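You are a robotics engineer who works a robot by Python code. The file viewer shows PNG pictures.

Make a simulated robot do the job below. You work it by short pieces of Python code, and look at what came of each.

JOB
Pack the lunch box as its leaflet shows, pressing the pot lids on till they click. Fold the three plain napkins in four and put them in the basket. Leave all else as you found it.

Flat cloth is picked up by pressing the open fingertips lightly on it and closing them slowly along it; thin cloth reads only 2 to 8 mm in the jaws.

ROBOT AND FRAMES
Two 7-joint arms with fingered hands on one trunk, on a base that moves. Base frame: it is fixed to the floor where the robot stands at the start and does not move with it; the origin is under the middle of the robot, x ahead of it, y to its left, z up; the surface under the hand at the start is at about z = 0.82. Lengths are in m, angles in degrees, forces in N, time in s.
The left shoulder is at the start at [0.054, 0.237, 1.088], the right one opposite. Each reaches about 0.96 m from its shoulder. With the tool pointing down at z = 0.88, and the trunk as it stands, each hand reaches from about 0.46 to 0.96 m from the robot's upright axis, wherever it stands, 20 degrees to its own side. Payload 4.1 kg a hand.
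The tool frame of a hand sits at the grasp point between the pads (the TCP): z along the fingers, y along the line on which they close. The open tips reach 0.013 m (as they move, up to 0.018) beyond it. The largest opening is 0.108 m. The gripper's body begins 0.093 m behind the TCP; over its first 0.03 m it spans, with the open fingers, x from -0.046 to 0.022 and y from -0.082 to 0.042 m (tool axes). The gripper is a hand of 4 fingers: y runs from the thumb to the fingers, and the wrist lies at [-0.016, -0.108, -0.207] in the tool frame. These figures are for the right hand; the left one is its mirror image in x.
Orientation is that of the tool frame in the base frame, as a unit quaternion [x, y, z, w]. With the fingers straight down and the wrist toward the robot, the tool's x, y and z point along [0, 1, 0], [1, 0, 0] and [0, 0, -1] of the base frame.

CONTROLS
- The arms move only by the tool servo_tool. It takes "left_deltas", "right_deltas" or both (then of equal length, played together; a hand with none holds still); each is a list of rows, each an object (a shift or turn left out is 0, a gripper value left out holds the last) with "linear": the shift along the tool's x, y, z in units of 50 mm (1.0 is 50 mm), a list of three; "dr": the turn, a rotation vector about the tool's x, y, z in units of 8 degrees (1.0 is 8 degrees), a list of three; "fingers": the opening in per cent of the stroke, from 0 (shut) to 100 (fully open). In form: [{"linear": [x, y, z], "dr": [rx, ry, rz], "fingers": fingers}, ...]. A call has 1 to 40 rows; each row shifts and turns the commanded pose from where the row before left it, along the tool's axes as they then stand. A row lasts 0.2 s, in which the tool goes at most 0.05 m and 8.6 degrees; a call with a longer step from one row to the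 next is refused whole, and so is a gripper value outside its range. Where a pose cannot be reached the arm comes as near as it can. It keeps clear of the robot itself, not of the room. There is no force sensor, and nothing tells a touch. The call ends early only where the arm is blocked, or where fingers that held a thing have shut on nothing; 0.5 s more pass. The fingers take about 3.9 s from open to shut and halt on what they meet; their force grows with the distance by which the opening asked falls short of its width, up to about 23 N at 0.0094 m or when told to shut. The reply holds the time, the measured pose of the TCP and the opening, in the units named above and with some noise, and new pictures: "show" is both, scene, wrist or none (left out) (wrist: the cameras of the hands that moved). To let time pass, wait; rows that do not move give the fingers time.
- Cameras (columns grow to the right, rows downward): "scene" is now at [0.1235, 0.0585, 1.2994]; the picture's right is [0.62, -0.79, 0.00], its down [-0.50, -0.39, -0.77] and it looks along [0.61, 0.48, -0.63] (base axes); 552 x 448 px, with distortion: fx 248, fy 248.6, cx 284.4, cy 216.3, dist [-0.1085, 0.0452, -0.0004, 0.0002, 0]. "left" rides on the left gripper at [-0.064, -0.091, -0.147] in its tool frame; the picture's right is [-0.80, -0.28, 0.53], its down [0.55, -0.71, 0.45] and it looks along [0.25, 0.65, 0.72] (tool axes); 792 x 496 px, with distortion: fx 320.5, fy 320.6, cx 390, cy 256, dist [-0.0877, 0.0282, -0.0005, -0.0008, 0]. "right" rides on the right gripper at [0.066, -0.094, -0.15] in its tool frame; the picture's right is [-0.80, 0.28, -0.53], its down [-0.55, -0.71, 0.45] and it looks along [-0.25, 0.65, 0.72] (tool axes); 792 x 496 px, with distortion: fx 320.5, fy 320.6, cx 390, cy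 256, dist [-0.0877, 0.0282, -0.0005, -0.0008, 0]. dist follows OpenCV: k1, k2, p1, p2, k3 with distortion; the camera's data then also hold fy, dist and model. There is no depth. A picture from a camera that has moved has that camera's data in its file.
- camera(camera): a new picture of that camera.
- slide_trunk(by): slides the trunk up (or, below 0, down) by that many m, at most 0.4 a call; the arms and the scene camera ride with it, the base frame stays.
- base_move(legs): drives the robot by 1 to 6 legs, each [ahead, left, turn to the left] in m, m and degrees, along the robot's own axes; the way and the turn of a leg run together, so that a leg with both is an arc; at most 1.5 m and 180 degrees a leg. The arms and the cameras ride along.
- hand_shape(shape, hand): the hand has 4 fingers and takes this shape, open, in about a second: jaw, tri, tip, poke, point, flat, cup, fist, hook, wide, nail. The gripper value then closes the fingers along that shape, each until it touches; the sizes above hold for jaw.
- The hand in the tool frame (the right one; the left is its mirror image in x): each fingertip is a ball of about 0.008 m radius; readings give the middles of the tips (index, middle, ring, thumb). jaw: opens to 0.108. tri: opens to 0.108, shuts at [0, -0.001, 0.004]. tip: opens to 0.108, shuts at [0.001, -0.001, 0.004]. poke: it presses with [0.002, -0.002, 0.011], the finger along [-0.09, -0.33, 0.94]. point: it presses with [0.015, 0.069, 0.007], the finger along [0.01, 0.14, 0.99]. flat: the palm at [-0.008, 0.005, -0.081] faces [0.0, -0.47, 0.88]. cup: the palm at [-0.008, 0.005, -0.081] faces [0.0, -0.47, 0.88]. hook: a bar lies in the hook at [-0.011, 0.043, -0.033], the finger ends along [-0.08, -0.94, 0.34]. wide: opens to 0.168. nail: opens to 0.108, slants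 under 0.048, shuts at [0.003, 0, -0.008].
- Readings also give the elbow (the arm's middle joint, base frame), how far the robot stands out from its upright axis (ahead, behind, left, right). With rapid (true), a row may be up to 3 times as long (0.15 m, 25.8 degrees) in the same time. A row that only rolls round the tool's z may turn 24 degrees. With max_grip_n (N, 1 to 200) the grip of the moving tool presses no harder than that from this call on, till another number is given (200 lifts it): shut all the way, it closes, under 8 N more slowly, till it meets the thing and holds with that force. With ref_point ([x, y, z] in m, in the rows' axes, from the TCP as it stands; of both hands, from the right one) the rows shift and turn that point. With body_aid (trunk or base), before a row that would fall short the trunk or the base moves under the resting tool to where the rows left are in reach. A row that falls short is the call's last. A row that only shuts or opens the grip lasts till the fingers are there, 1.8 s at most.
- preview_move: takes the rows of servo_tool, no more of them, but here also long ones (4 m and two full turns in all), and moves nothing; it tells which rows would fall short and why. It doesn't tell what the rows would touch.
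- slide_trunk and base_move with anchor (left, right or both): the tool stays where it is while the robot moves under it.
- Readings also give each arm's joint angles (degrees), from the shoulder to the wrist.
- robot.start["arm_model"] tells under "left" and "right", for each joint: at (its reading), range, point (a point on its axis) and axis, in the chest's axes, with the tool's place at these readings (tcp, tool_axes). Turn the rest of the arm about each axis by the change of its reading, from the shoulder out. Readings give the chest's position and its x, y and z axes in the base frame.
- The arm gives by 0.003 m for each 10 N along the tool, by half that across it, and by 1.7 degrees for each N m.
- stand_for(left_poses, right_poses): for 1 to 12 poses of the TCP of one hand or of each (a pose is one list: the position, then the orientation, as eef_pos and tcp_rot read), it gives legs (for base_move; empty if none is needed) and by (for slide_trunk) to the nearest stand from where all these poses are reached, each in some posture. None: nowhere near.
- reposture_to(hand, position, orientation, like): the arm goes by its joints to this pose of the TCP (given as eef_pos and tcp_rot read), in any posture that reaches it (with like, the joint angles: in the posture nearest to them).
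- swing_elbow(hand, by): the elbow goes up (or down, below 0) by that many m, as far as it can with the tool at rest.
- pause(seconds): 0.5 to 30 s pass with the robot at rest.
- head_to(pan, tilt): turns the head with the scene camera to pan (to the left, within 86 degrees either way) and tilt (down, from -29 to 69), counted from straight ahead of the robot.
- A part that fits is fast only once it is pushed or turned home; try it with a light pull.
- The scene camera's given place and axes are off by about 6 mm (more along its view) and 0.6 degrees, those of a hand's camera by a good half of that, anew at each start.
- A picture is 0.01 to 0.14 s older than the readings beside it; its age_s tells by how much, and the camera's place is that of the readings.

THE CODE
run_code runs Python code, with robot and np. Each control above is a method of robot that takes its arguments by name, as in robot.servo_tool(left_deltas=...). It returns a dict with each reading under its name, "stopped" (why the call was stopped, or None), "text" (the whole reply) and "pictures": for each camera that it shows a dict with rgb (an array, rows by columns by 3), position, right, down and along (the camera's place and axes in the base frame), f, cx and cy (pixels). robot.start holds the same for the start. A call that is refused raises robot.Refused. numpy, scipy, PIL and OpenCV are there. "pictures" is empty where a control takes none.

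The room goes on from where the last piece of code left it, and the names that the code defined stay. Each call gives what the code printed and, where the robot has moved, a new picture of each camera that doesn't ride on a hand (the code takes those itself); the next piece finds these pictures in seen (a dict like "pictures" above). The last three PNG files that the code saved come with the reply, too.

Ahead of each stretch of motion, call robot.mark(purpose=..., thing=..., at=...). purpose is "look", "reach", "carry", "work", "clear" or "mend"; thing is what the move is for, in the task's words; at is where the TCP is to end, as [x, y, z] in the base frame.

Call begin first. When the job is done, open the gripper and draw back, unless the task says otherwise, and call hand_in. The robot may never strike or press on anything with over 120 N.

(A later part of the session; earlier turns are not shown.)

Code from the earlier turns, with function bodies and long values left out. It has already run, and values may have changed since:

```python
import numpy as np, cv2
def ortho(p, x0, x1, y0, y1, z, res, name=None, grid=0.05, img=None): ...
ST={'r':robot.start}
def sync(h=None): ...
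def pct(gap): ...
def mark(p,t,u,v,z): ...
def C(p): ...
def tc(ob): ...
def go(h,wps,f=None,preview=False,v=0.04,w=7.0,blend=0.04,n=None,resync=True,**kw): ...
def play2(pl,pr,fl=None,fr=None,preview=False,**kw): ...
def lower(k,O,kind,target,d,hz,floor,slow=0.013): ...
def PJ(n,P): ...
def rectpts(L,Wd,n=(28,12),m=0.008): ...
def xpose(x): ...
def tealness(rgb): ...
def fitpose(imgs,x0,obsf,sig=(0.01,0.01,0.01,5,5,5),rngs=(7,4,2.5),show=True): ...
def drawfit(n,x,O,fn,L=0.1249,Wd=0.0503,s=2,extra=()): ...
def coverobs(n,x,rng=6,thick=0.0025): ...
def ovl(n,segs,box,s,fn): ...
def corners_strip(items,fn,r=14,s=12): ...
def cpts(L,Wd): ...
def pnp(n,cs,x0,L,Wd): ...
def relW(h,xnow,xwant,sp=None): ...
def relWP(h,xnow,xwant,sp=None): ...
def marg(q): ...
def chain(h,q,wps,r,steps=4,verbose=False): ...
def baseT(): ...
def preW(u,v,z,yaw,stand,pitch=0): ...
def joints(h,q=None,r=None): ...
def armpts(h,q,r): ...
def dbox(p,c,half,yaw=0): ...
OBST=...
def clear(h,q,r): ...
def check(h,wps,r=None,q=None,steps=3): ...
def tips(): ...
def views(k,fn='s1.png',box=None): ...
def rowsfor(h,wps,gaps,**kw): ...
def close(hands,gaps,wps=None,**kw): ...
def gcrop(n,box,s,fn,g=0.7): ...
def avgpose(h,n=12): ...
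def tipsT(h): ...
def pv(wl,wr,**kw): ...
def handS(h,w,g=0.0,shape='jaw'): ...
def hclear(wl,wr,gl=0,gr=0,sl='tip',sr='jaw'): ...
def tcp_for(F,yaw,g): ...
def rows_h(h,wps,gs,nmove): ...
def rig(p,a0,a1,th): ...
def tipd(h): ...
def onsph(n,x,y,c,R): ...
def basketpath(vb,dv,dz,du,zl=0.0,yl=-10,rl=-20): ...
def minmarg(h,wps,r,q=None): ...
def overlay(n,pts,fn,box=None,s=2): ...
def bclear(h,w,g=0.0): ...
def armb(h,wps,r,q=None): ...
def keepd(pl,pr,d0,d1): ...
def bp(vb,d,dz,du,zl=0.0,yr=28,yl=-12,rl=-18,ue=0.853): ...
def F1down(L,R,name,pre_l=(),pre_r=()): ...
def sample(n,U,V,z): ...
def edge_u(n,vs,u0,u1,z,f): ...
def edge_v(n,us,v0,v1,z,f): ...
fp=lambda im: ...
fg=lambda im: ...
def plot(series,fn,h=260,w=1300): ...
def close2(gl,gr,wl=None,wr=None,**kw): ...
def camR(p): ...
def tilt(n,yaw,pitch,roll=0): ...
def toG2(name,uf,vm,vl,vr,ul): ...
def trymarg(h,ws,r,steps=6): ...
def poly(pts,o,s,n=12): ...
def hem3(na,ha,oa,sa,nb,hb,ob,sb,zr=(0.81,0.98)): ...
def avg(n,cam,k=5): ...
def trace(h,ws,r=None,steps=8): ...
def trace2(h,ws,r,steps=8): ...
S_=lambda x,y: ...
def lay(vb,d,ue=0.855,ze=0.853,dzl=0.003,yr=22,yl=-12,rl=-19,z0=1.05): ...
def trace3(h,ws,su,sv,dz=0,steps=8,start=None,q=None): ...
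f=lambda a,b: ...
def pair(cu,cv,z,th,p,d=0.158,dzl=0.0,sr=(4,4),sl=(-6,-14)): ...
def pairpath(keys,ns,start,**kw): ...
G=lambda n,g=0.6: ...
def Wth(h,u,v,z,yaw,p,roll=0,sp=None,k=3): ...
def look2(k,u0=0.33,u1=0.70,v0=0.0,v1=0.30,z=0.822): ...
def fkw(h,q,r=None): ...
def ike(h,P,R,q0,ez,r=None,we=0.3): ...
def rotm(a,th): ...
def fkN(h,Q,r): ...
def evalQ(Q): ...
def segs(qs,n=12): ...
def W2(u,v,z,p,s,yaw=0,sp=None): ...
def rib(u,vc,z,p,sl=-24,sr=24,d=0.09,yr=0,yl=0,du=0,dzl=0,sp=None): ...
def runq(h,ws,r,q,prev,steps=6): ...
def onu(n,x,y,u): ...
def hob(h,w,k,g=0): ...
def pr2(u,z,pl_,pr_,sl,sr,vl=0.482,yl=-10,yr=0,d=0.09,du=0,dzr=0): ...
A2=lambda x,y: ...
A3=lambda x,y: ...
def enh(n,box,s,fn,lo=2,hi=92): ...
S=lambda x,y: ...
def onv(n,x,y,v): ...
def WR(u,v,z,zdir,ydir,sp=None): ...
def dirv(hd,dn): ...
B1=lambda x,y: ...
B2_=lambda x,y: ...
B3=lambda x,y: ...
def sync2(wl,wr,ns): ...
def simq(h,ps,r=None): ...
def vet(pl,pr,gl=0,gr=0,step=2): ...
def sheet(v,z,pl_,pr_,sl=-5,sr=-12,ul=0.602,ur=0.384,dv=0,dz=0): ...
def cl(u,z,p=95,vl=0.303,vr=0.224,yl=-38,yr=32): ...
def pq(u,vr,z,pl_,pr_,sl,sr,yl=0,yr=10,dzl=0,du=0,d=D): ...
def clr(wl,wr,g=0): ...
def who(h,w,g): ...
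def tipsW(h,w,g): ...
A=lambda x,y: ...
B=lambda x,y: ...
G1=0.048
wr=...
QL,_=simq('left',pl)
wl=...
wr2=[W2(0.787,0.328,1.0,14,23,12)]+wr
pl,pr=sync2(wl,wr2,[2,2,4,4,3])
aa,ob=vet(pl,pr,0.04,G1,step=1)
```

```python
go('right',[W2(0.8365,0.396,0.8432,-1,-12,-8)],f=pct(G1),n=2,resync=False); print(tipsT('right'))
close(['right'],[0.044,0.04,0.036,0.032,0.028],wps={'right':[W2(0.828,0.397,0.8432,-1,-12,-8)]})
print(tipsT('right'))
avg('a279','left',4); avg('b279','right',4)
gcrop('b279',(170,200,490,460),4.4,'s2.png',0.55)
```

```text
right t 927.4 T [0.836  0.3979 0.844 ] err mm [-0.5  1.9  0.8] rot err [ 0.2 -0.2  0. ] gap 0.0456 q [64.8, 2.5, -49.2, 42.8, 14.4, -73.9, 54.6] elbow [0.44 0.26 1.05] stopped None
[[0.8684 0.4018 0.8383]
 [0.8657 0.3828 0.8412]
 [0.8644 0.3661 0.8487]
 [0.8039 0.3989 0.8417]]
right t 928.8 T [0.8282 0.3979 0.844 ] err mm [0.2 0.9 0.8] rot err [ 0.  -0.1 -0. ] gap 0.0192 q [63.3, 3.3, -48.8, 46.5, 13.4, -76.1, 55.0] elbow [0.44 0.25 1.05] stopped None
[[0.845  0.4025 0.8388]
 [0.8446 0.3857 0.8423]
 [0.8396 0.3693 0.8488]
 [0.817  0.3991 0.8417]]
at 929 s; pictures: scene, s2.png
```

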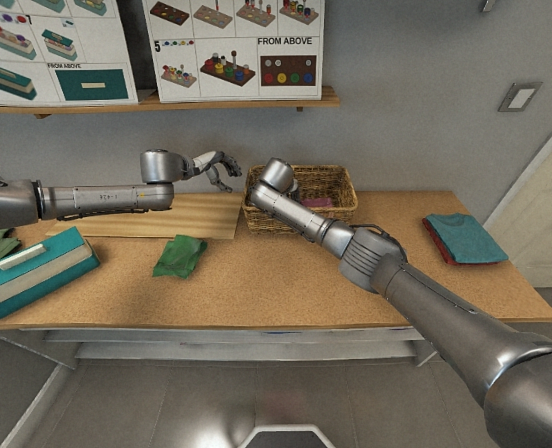

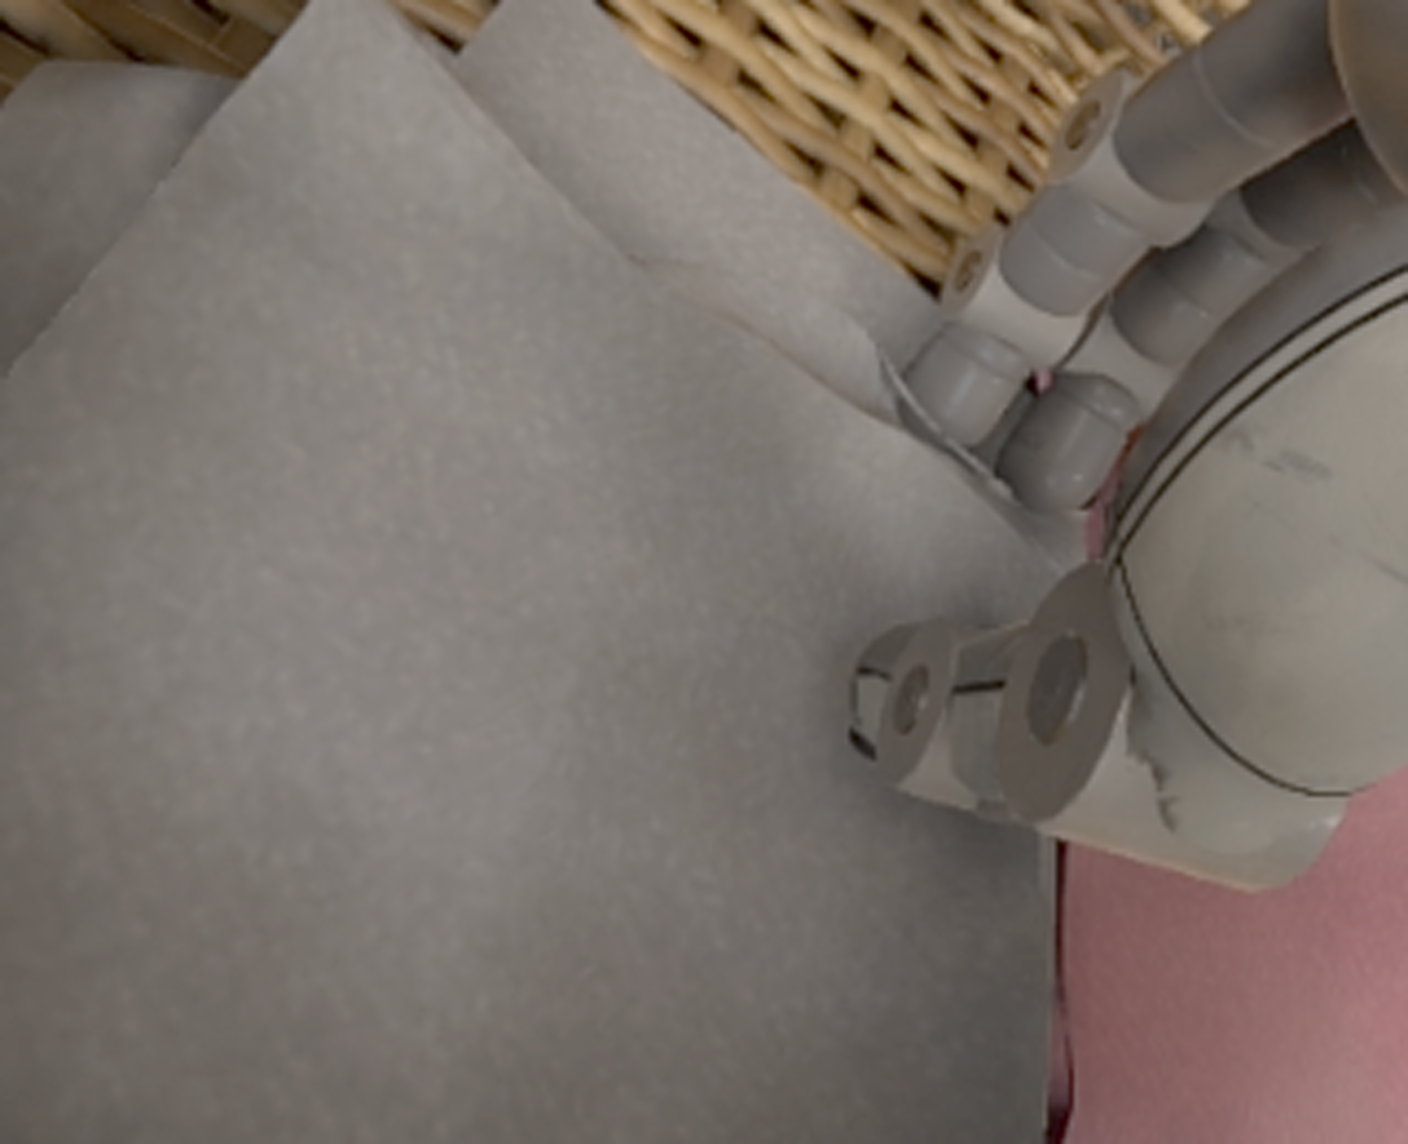

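```python
go('right',[W2(0.83,0.397,0.872,0,-12,-8)],f=pct(0.028),n=2,resync=False)
close(['right'],[0.034,0.04,0.046,0.05],wps={'right':[W2(0.814,0.397,0.872,2,-11,-8)]})
w=W2(0.813,0.396,0.843,2.5,-10,-8); print(who('right',w,0.05),tipsW('right',w,0.05).round(3))
avg('b280','right',4); gcrop('b280',(170,200,490,460),4.4,'s2.png',0.55)
ortho(C('b280'),0.72,0.92,0.33,0.54,0.838,0.0003,'s3.png',0.05,img=G('b280'));
```

```text
right t 929.9 T [0.8293 0.3982 0.8731] err mm [-0.7  1.2  1.1] rot err [ 0.1 -0.   0. ] gap 0.0269 q [64.4, 5.2, -48.9, 51.0, 14.4, -79.7, 55.2] elbow [0.44 0.24 1.05] stopped None
right t 931.3 T [0.8134 0.398  0.8725] err mm [-0.6  1.   0.5] rot err [-0.2 -0.1  0.1] gap 0.0459 q [60.5, 7.0, -48.8, 59.4, 10.8, -82.6, 57.4] elbow [0.44 0.22 1.03] stopped None
(0.011, 0, [0.71, 0.5, 0.94], 0.829) [[0.847 0.399 0.839]
 [0.844 0.381 0.842]
 [0.842 0.364 0.849]
 [0.779 0.398 0.839]]
at 931 s; pictures: scene, s2.png, s3.png
```

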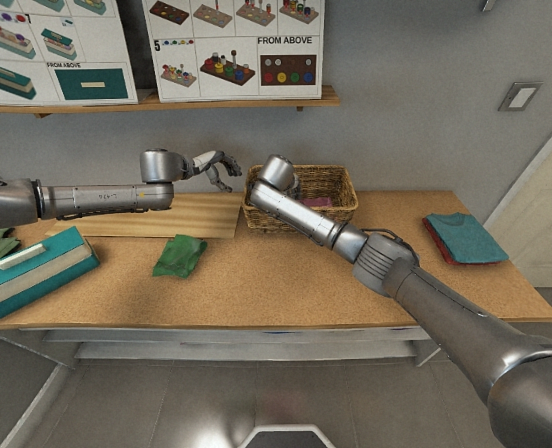

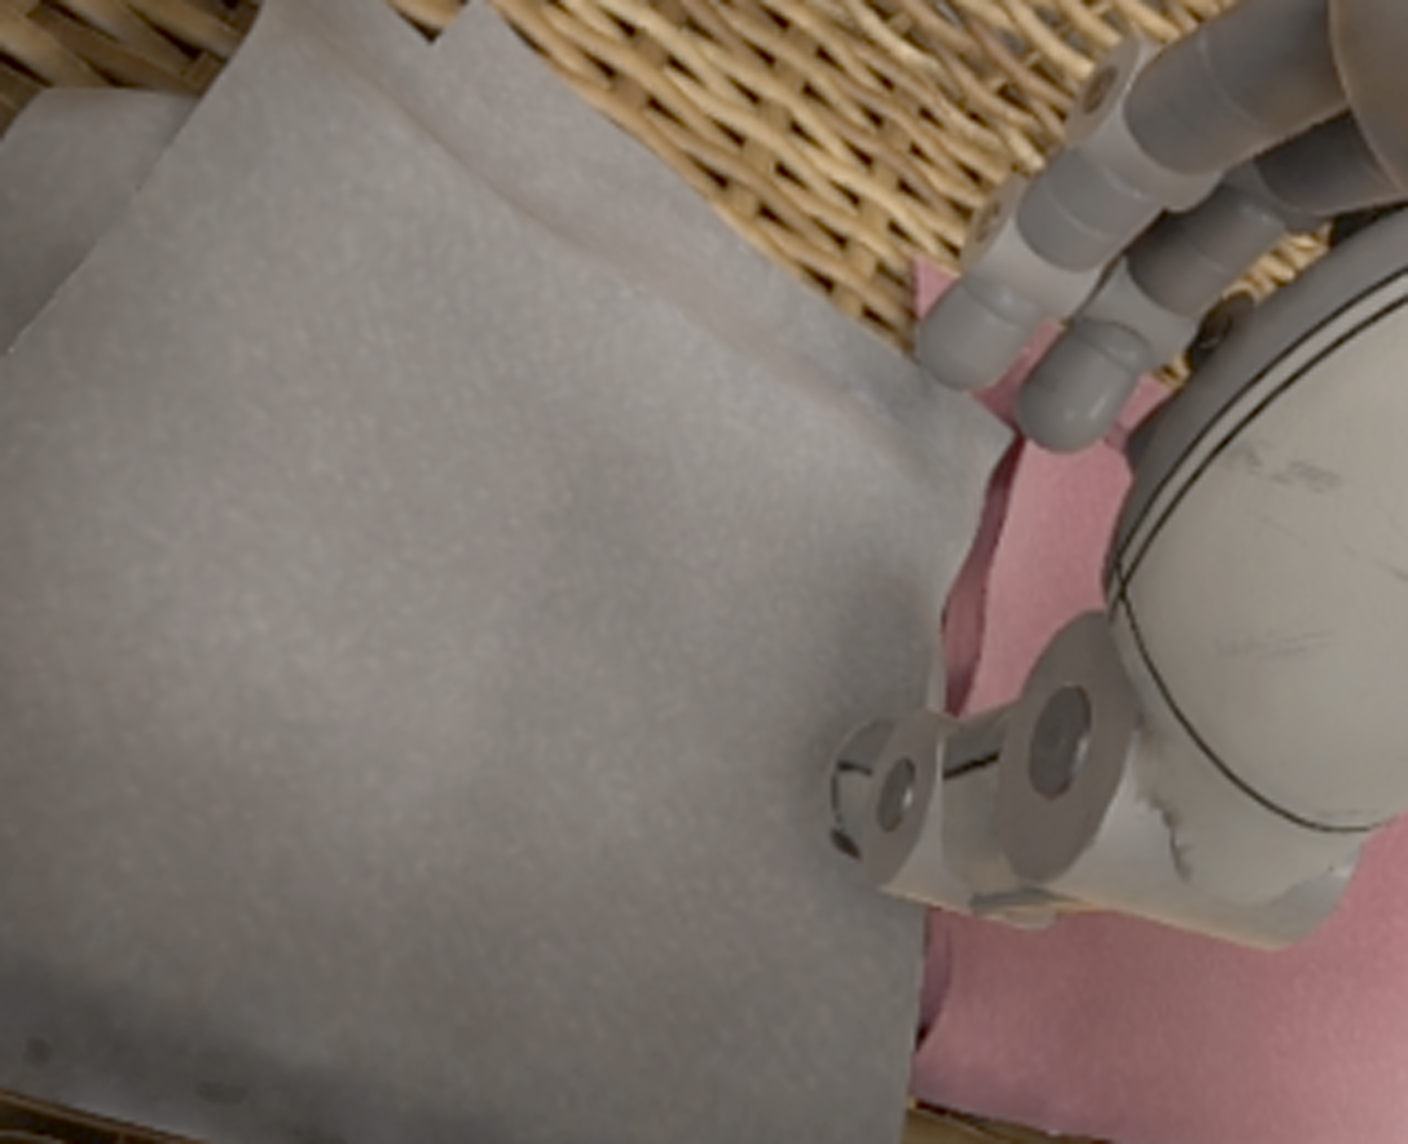

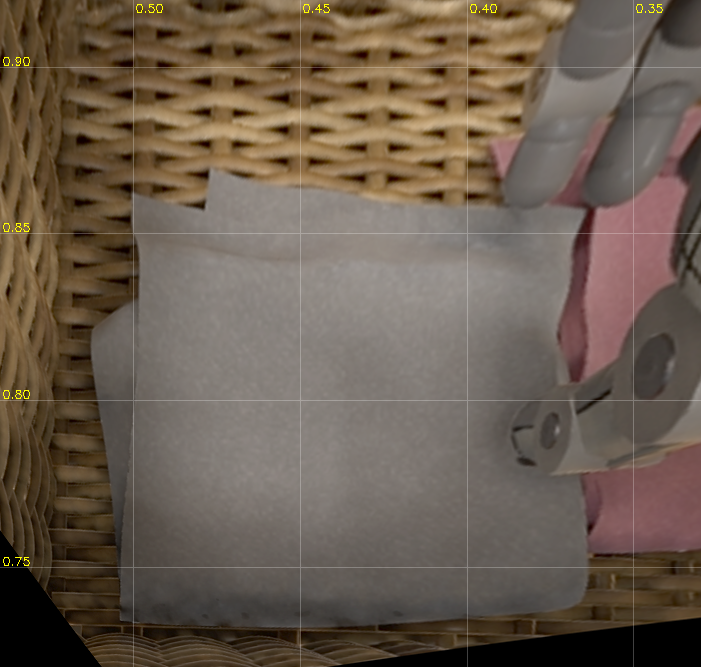

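```python
go('right',[W2(0.809,0.396,0.8435,2,-10,-8)],f=pct(0.047),n=3,resync=False); print(tipsT('right'))
```

```text
right t 932.3 T [0.8078 0.3966 0.8446] err mm [-1.2  0.6  1.1] rot err [-0.2 -0.3  0. ] gap 0.0462 q [57.9, 6.9, -49.4, 59.3, 9.2, -79.9, 58.9] elbow [0.43 0.22 1.02] stopped None
[[0.8404 0.3992 0.8396]
 [0.8382 0.3821 0.8435]
 [0.8347 0.3661 0.8504]
 [0.7765 0.3963 0.841 ]]
at 932 s; pictures: scene
```

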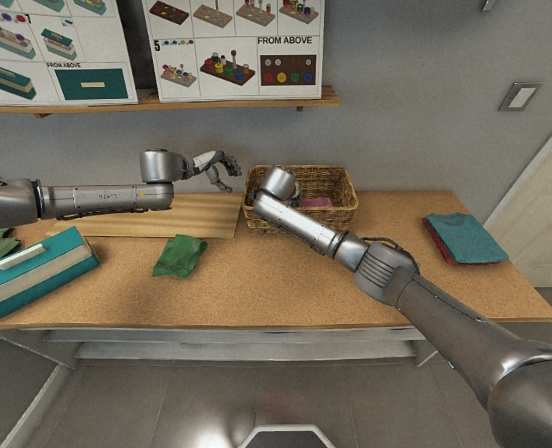

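```python
close(['right'],[0.044,0.04,0.036,0.032,0.028,0.024,0.02,0.016,0.012,0.008,0.004,0,0,0],wps={'right':[W2(0.811,0.396,0.8428,1,-10,-8),W2(0.812,0.396,0.8432,1,-10,-8)]},max_grip_n=20)
print(tipd('right'))
avg('b281','right',4); avg('a281','left',4); gcrop('b281',(150,200,490,496),4,'s2.png',0.55); gcrop('a281',(440,230,660,420),6,'s1.png',0.55)
```

```text
right t 936.0 T [0.8114 0.3963 0.8439] err mm [-0.6  0.3  0.7] rot err [-0.4 -0.2 -0.1] gap 0.0064 q [58.9, 6.3, -49.1, 56.9, 10.5, -79.4, 57.9] elbow [0.43 0.23 1.02] stopped None
(array([[0.8228, 0.4027, 0.839 ],
       [0.819 , 0.3845, 0.843 ],
       [0.8143, 0.3687, 0.849 ],
       [0.8094, 0.3987, 0.8431]]), array([0.0146, 0.0171]))
at 936 s; pictures: scene, s2.png, s1.png
```

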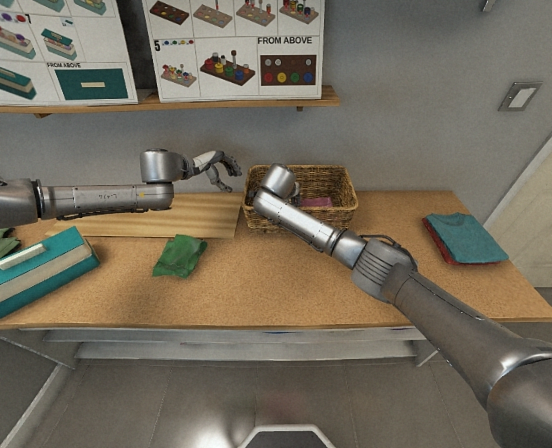

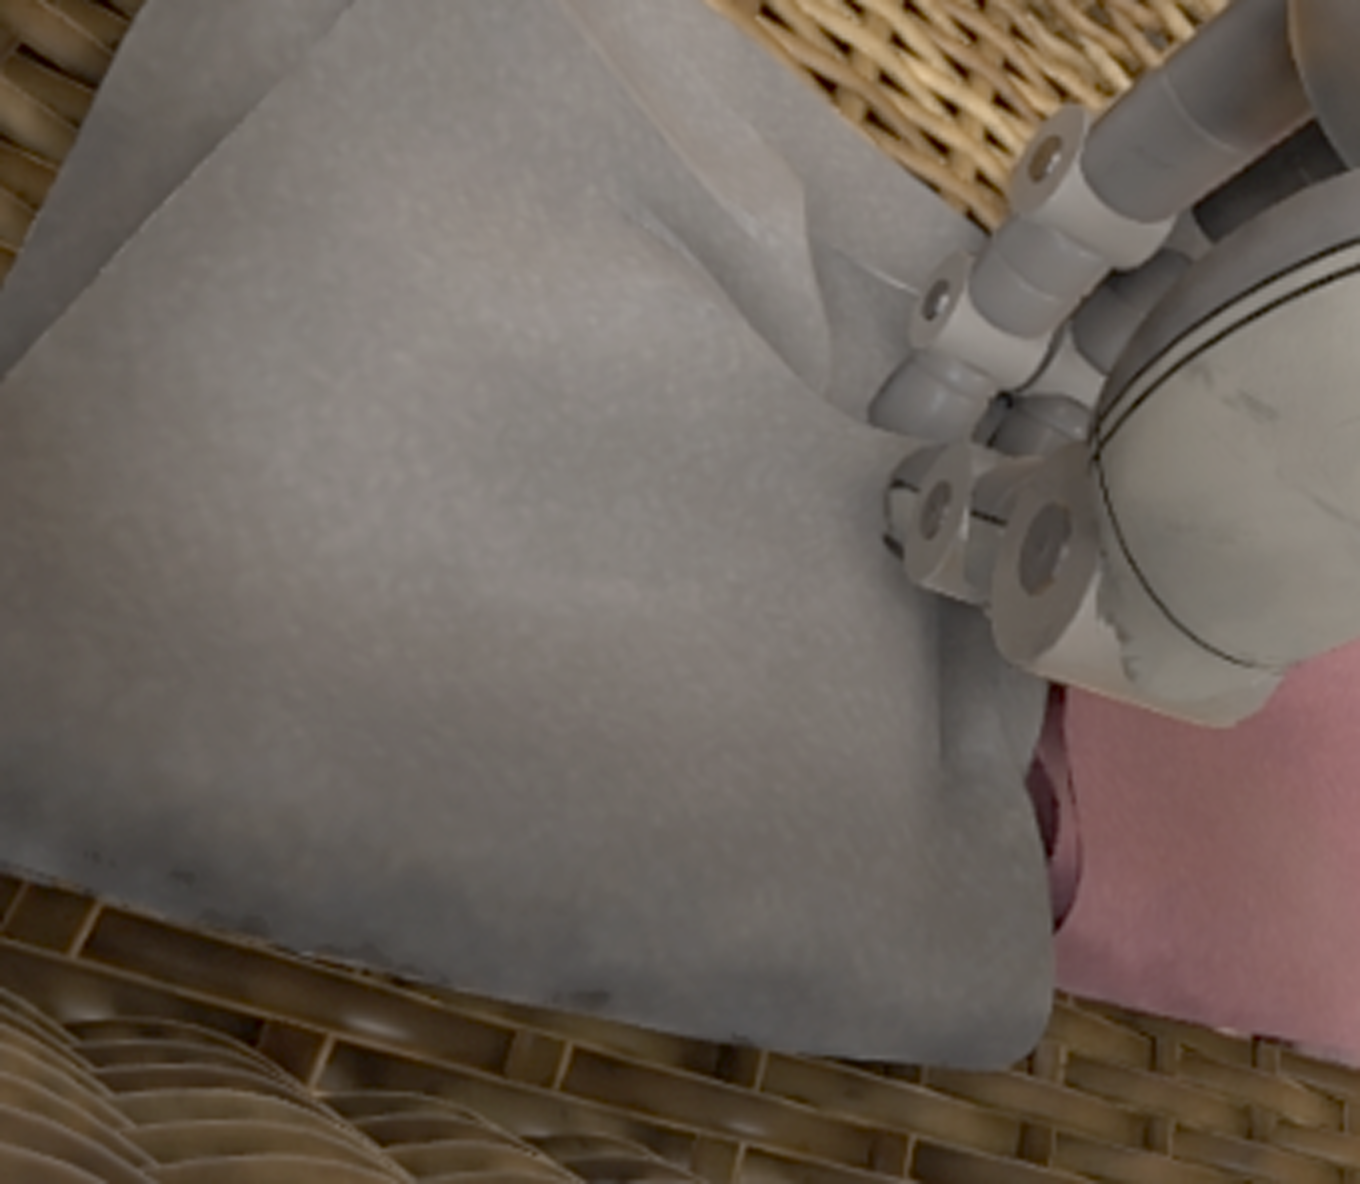

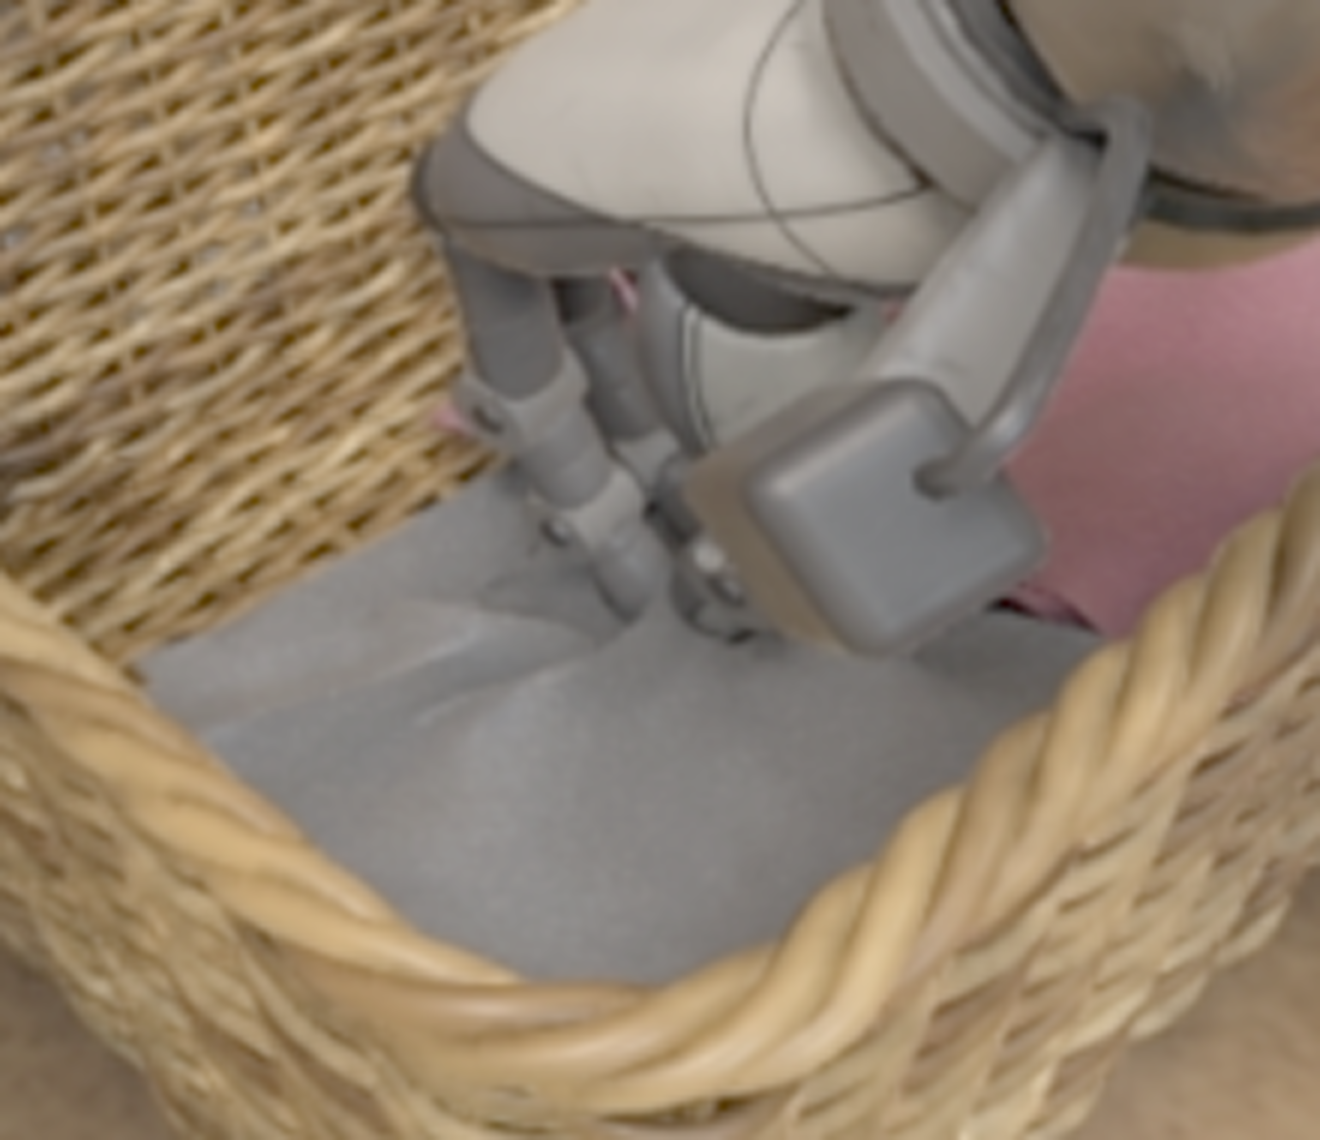

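```python
go('right',[W2(0.812,0.396,0.875,3,-8,-6)],n=4,resync=False)
print(tipd('right'))
avg('b282','right',4); avg('a282','left',4); gcrop('b282',(150,200,490,496),4,'s2.png',0.55); gcrop('a282',(440,230,660,420),6,'s1.png',0.55)
```

```text
right t 938.5 T [0.8119 0.3967 0.8751] err mm [-0.1  0.7  0.1] rot err [-0.1  0.  -0.2] gap 0.0034 q [58.3, 8.6, -46.9, 63.8, 10.4, -81.2, 56.6] elbow [0.43 0.21 1.02] stopped None
(array([[0.8226, 0.4054, 0.8704],
       [0.818 , 0.3854, 0.8736],
       [0.8128, 0.3699, 0.8789],
       [0.8108, 0.3983, 0.8744]]), array([0.0143, 0.0148]))
at 938 s; pictures: scene, s2.png, s1.png
```

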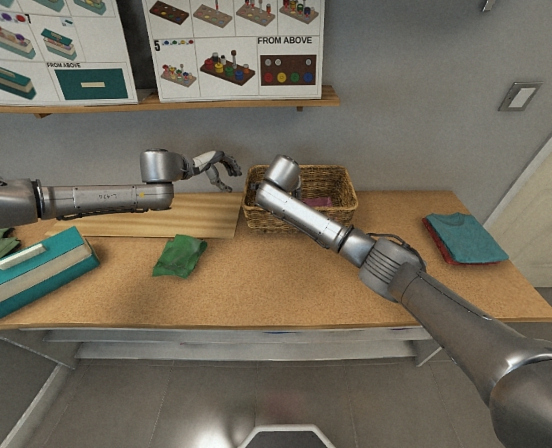

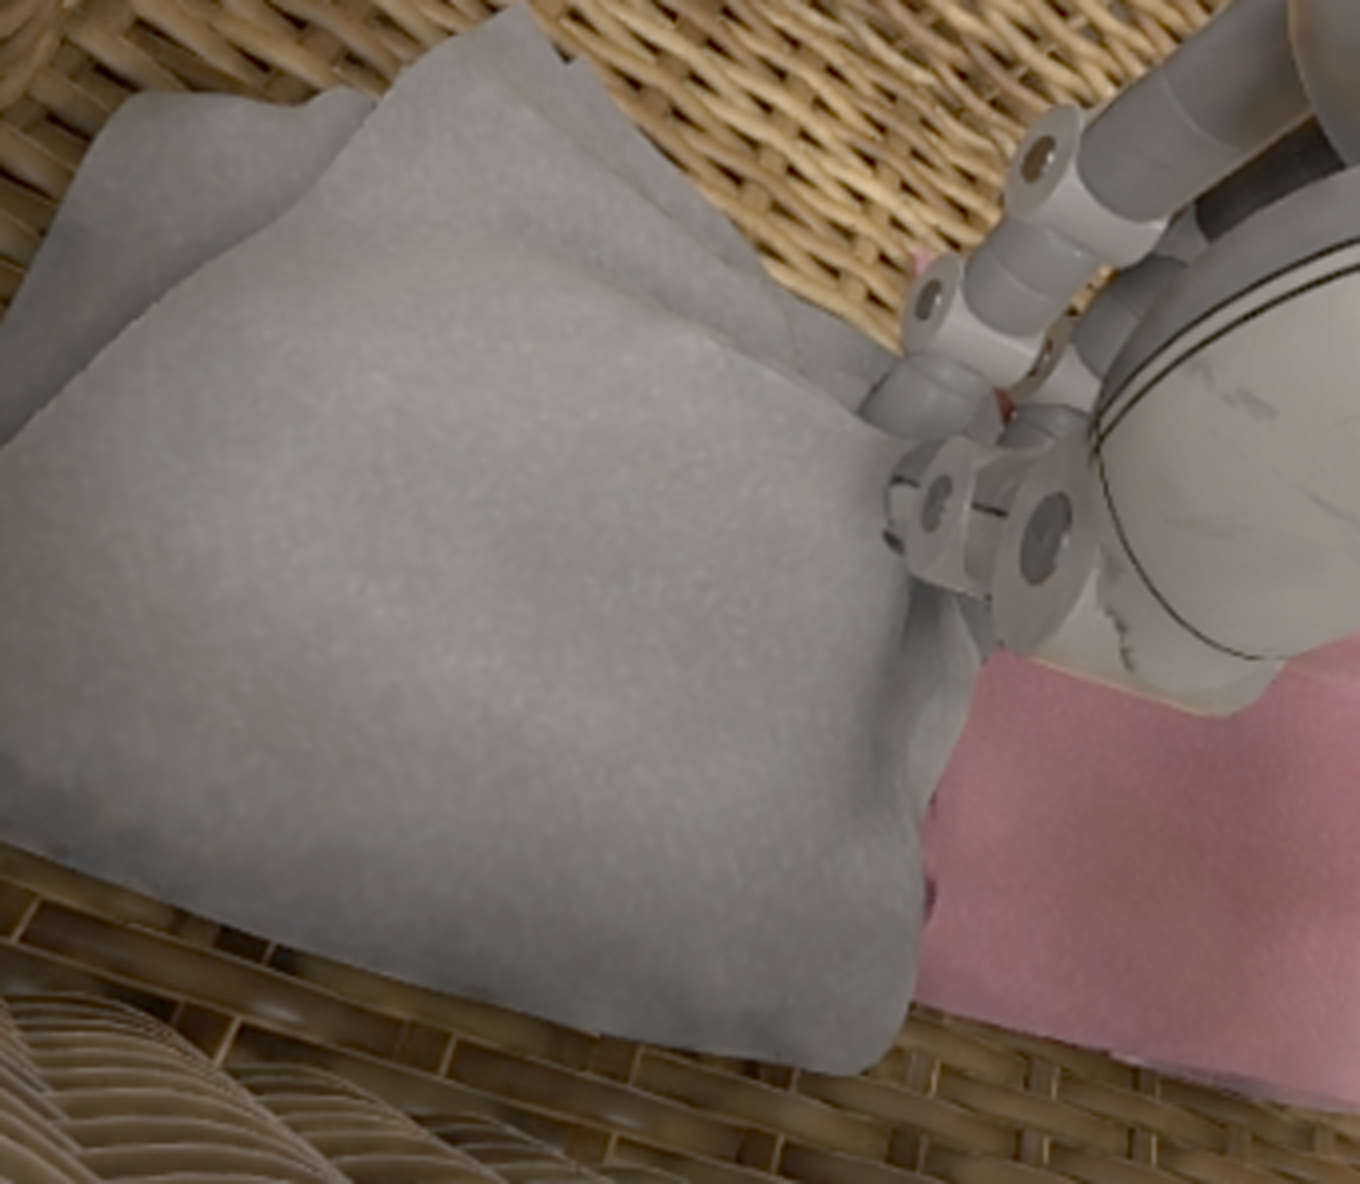

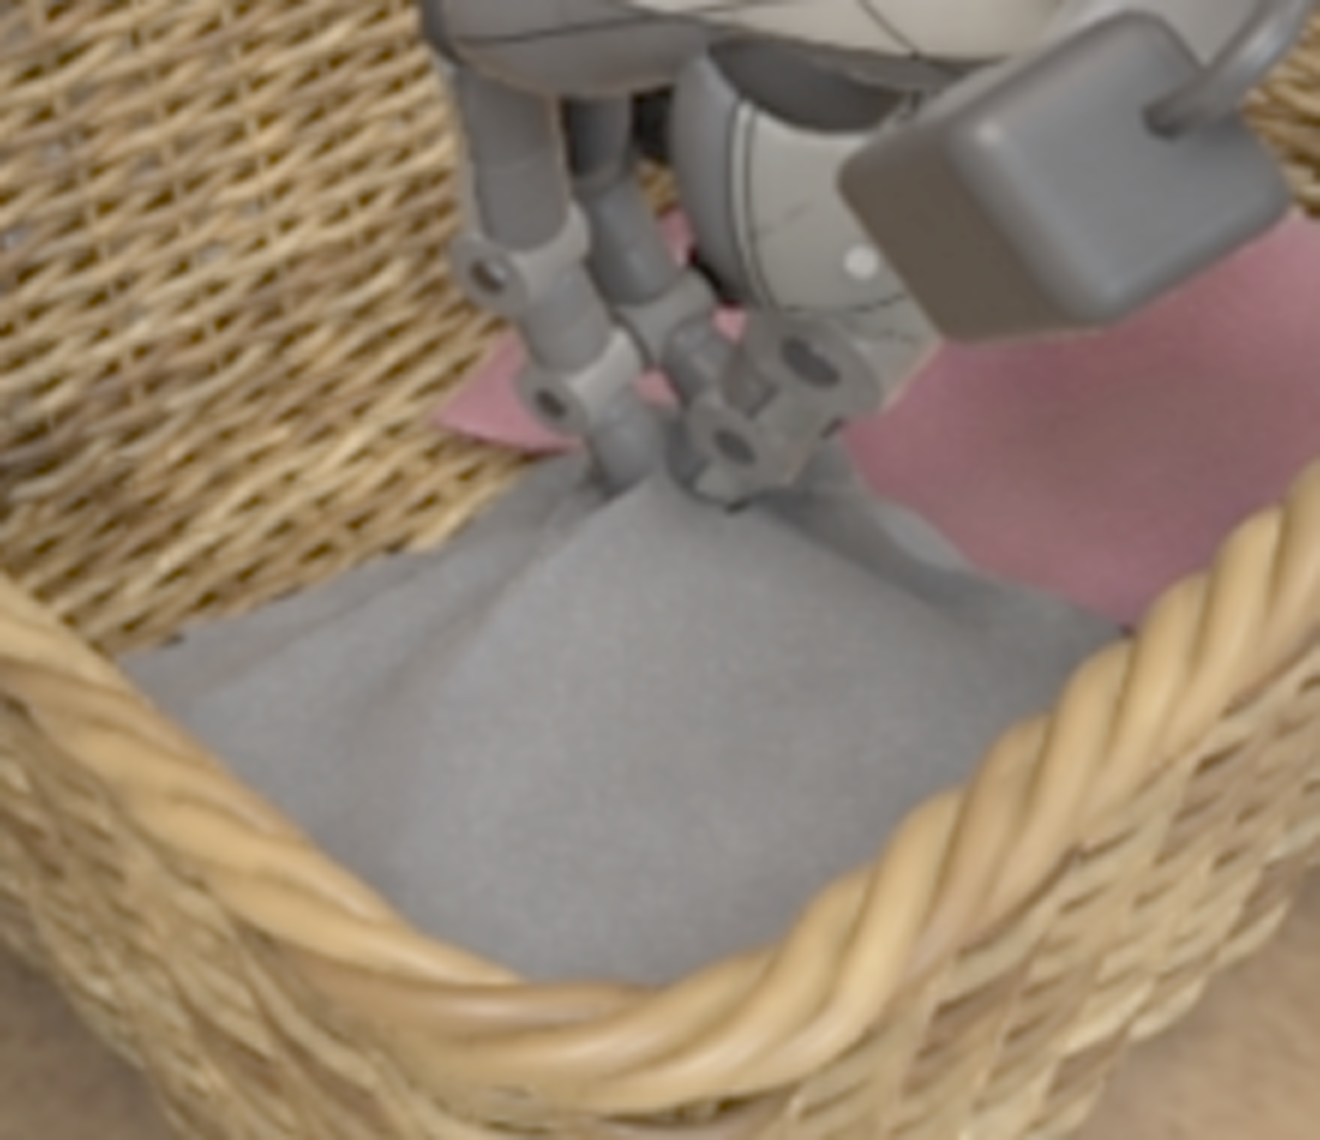

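```python
sync()
wr=[W2(0.812,0.392,0.90,6,4,0),W2(0.812,0.388,0.925,10,18,6)]
wl=[W2(0.80,0.56,0.995,16,-20,-20),W2(0.805,0.545,1.0,12,-18,-22)]
pl,pr=sync2(wl,wr,[3,3]); aa,ob=vet(pl,pr,0.045,0,step=1)
assert aa>0.02 and min(ob.values())>0.012
mark('mend','grey napkin: top leaf',0.812,0.388,0.925)
play2(pl,pr)
print(tipd('right')[1])
views(283,'v283.png'); avg('b283','right',4); avg('a283','left',4); avg('s283','scene',6)
gcrop('b283',(150,200,490,496),4,'s2.png',0.55); gcrop('a283',(400,200,700,450),4.6,'s1.png',0.55)
```

```text
marg 27 33 err 0.0 0.0 arm-arm 0.091 {'table': 0.052, 'shelf': 0.044, 'basket': 0.028} d 0.174 0.206 qL [  97.   52. -120.   87.   39.   -0.   96.] qR [ 49.  19. -35.  83.  26. -63.  47.]
left t 940.3 T [0.8051 0.5448 1.0003] err mm [ 0.1 -0.2  0.3] rot err [-0.1  0.  -0.2] gap 0.0429 q [97.3, 52.5, -120.2, 87.4, 40.1, -0.7, 95.0] elbow [0.43 0.84 1.31] stopped None
right t 940.3 T [0.8117 0.3873 0.9255] err mm [-0.3 -0.7  0.5] rot err [ 0.  -0.2  0.1] gap 0.0016 q [48.6, 19.5, -35.1, 83.8, 26.0, -62.8, 47.5] elbow [0.4  0.12 0.99] stopped None
[0.0144 0.0147]
at 941 s; pictures: scene, v283.png, s2.png, s1.png
```

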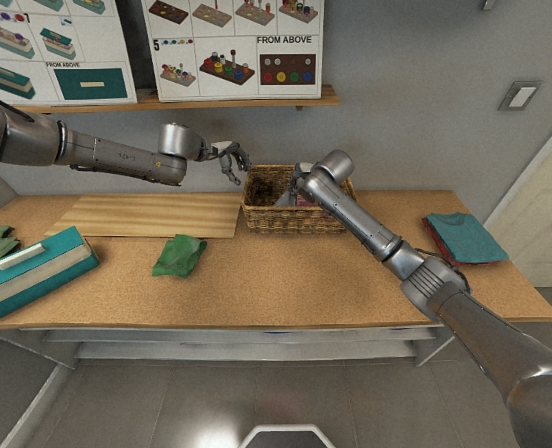

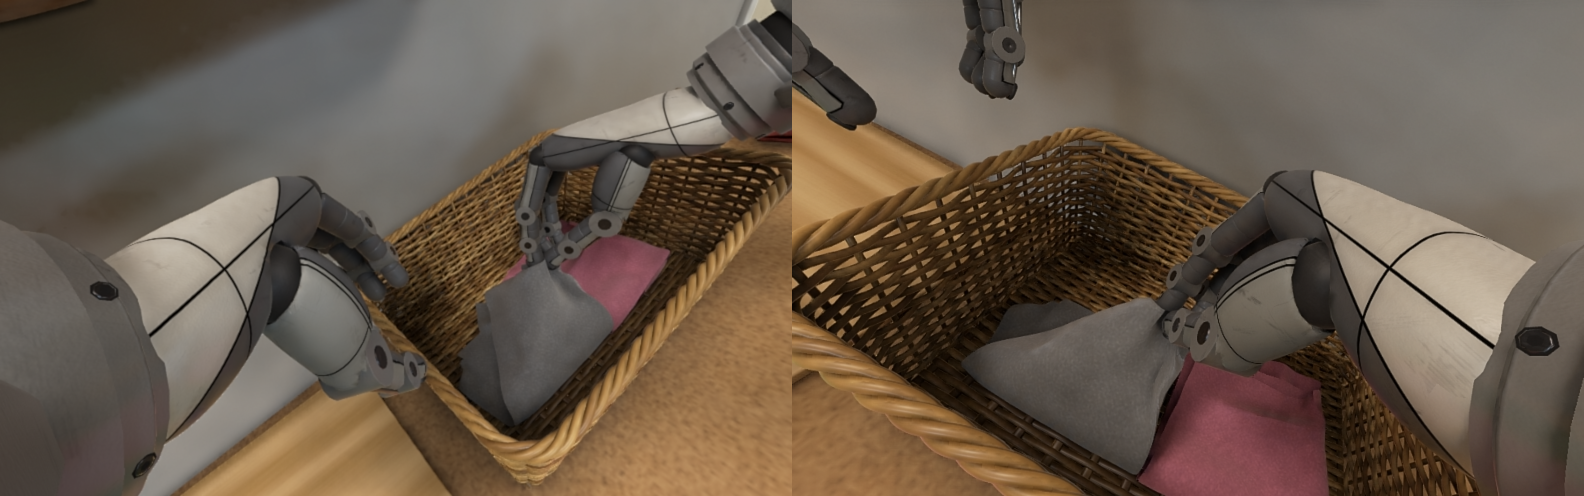

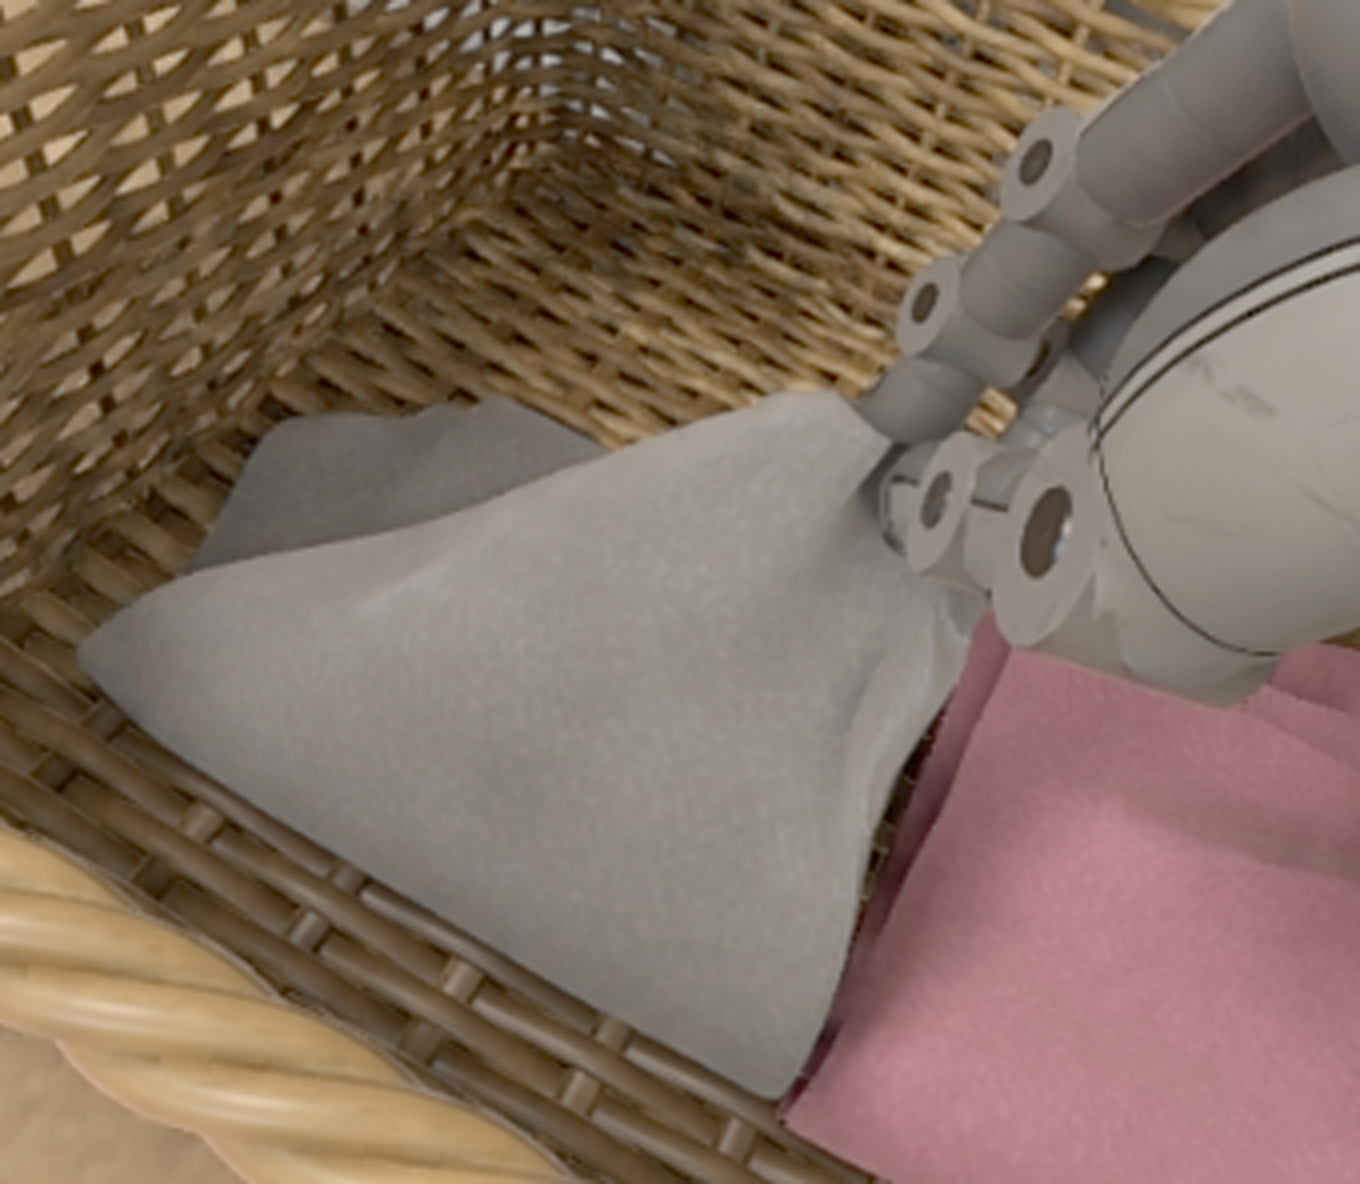

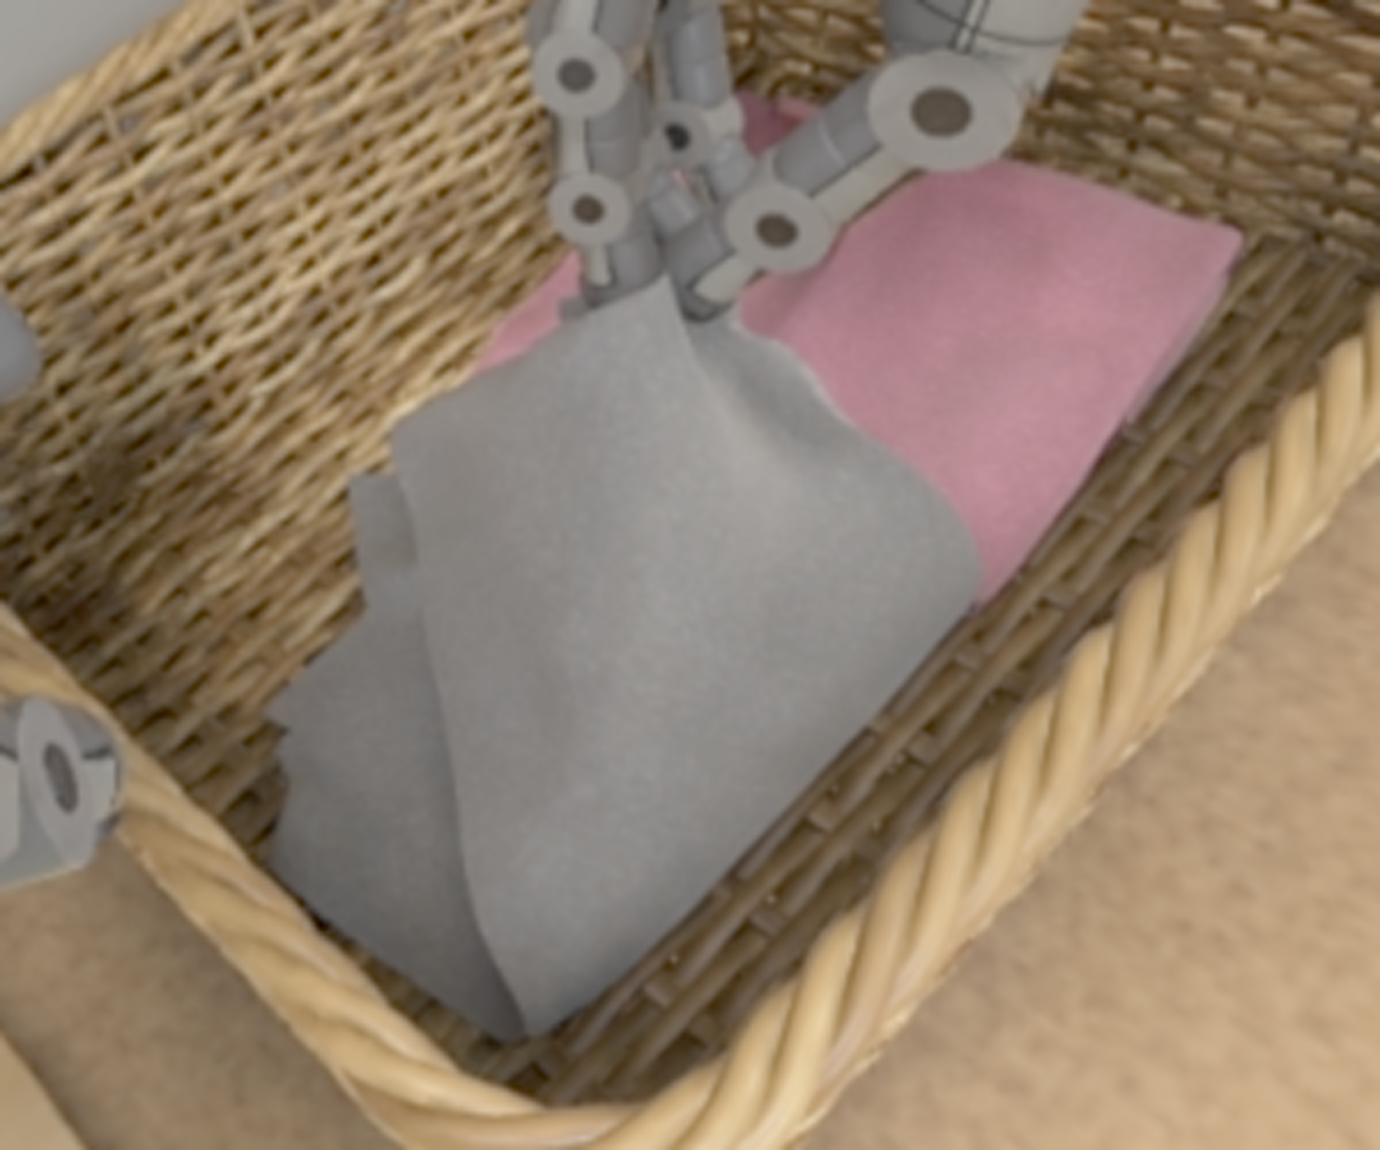

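```python
enh('s283',(262,172,322,214),20,'s1.png')
gcrop('a283',(450,270,540,400),10,'s2.png',0.5)
A=lambda x,y:('a283',400+x/4.6,200+y/4.6); B=lambda x,y:('b283',150+x/4,200+y/4)
print('spine left',end=' ');tc([A(530,1038),B(78,655)])
print('third corner',end=' ');tc([A(268,718),B(495,395)])
for p in [(395,432),(352,478),(365,605),(415,570),(450,780)]:
    print(p,[onu(C('a283'),*A(*p)[1:],u).round(3) for u in (0.80,0.82,0.84)])
```

```text
spine left [0.7608 0.503  0.8428] [array([-1. , -1.2]), array([-1.4,  1.5])]
third corner [0.8521 0.4851 0.8299] [array([-0.7, -1.2]), array([-1.1,  1.3])]
(395, 432) [array([0.8  , 0.473, 0.956]), array([0.82 , 0.456, 0.926]), array([0.84 , 0.439, 0.896])]
(352, 478) [array([0.8  , 0.483, 0.954]), array([0.82 , 0.468, 0.924]), array([0.84 , 0.453, 0.893])]
(365, 605) [array([0.8  , 0.486, 0.922]), array([0.82 , 0.472, 0.886]), array([0.84 , 0.457, 0.85 ])]
(415, 570) [array([0.8  , 0.474, 0.919]), array([0.82 , 0.457, 0.883]), array([0.84 , 0.44 , 0.847])]
(450, 780) [array([0.8  , 0.475, 0.843]), array([0.82 , 0.458, 0.795]), array([0.84 , 0.441, 0.747])]
at 941 s; pictures: s1.png, s2.png
```

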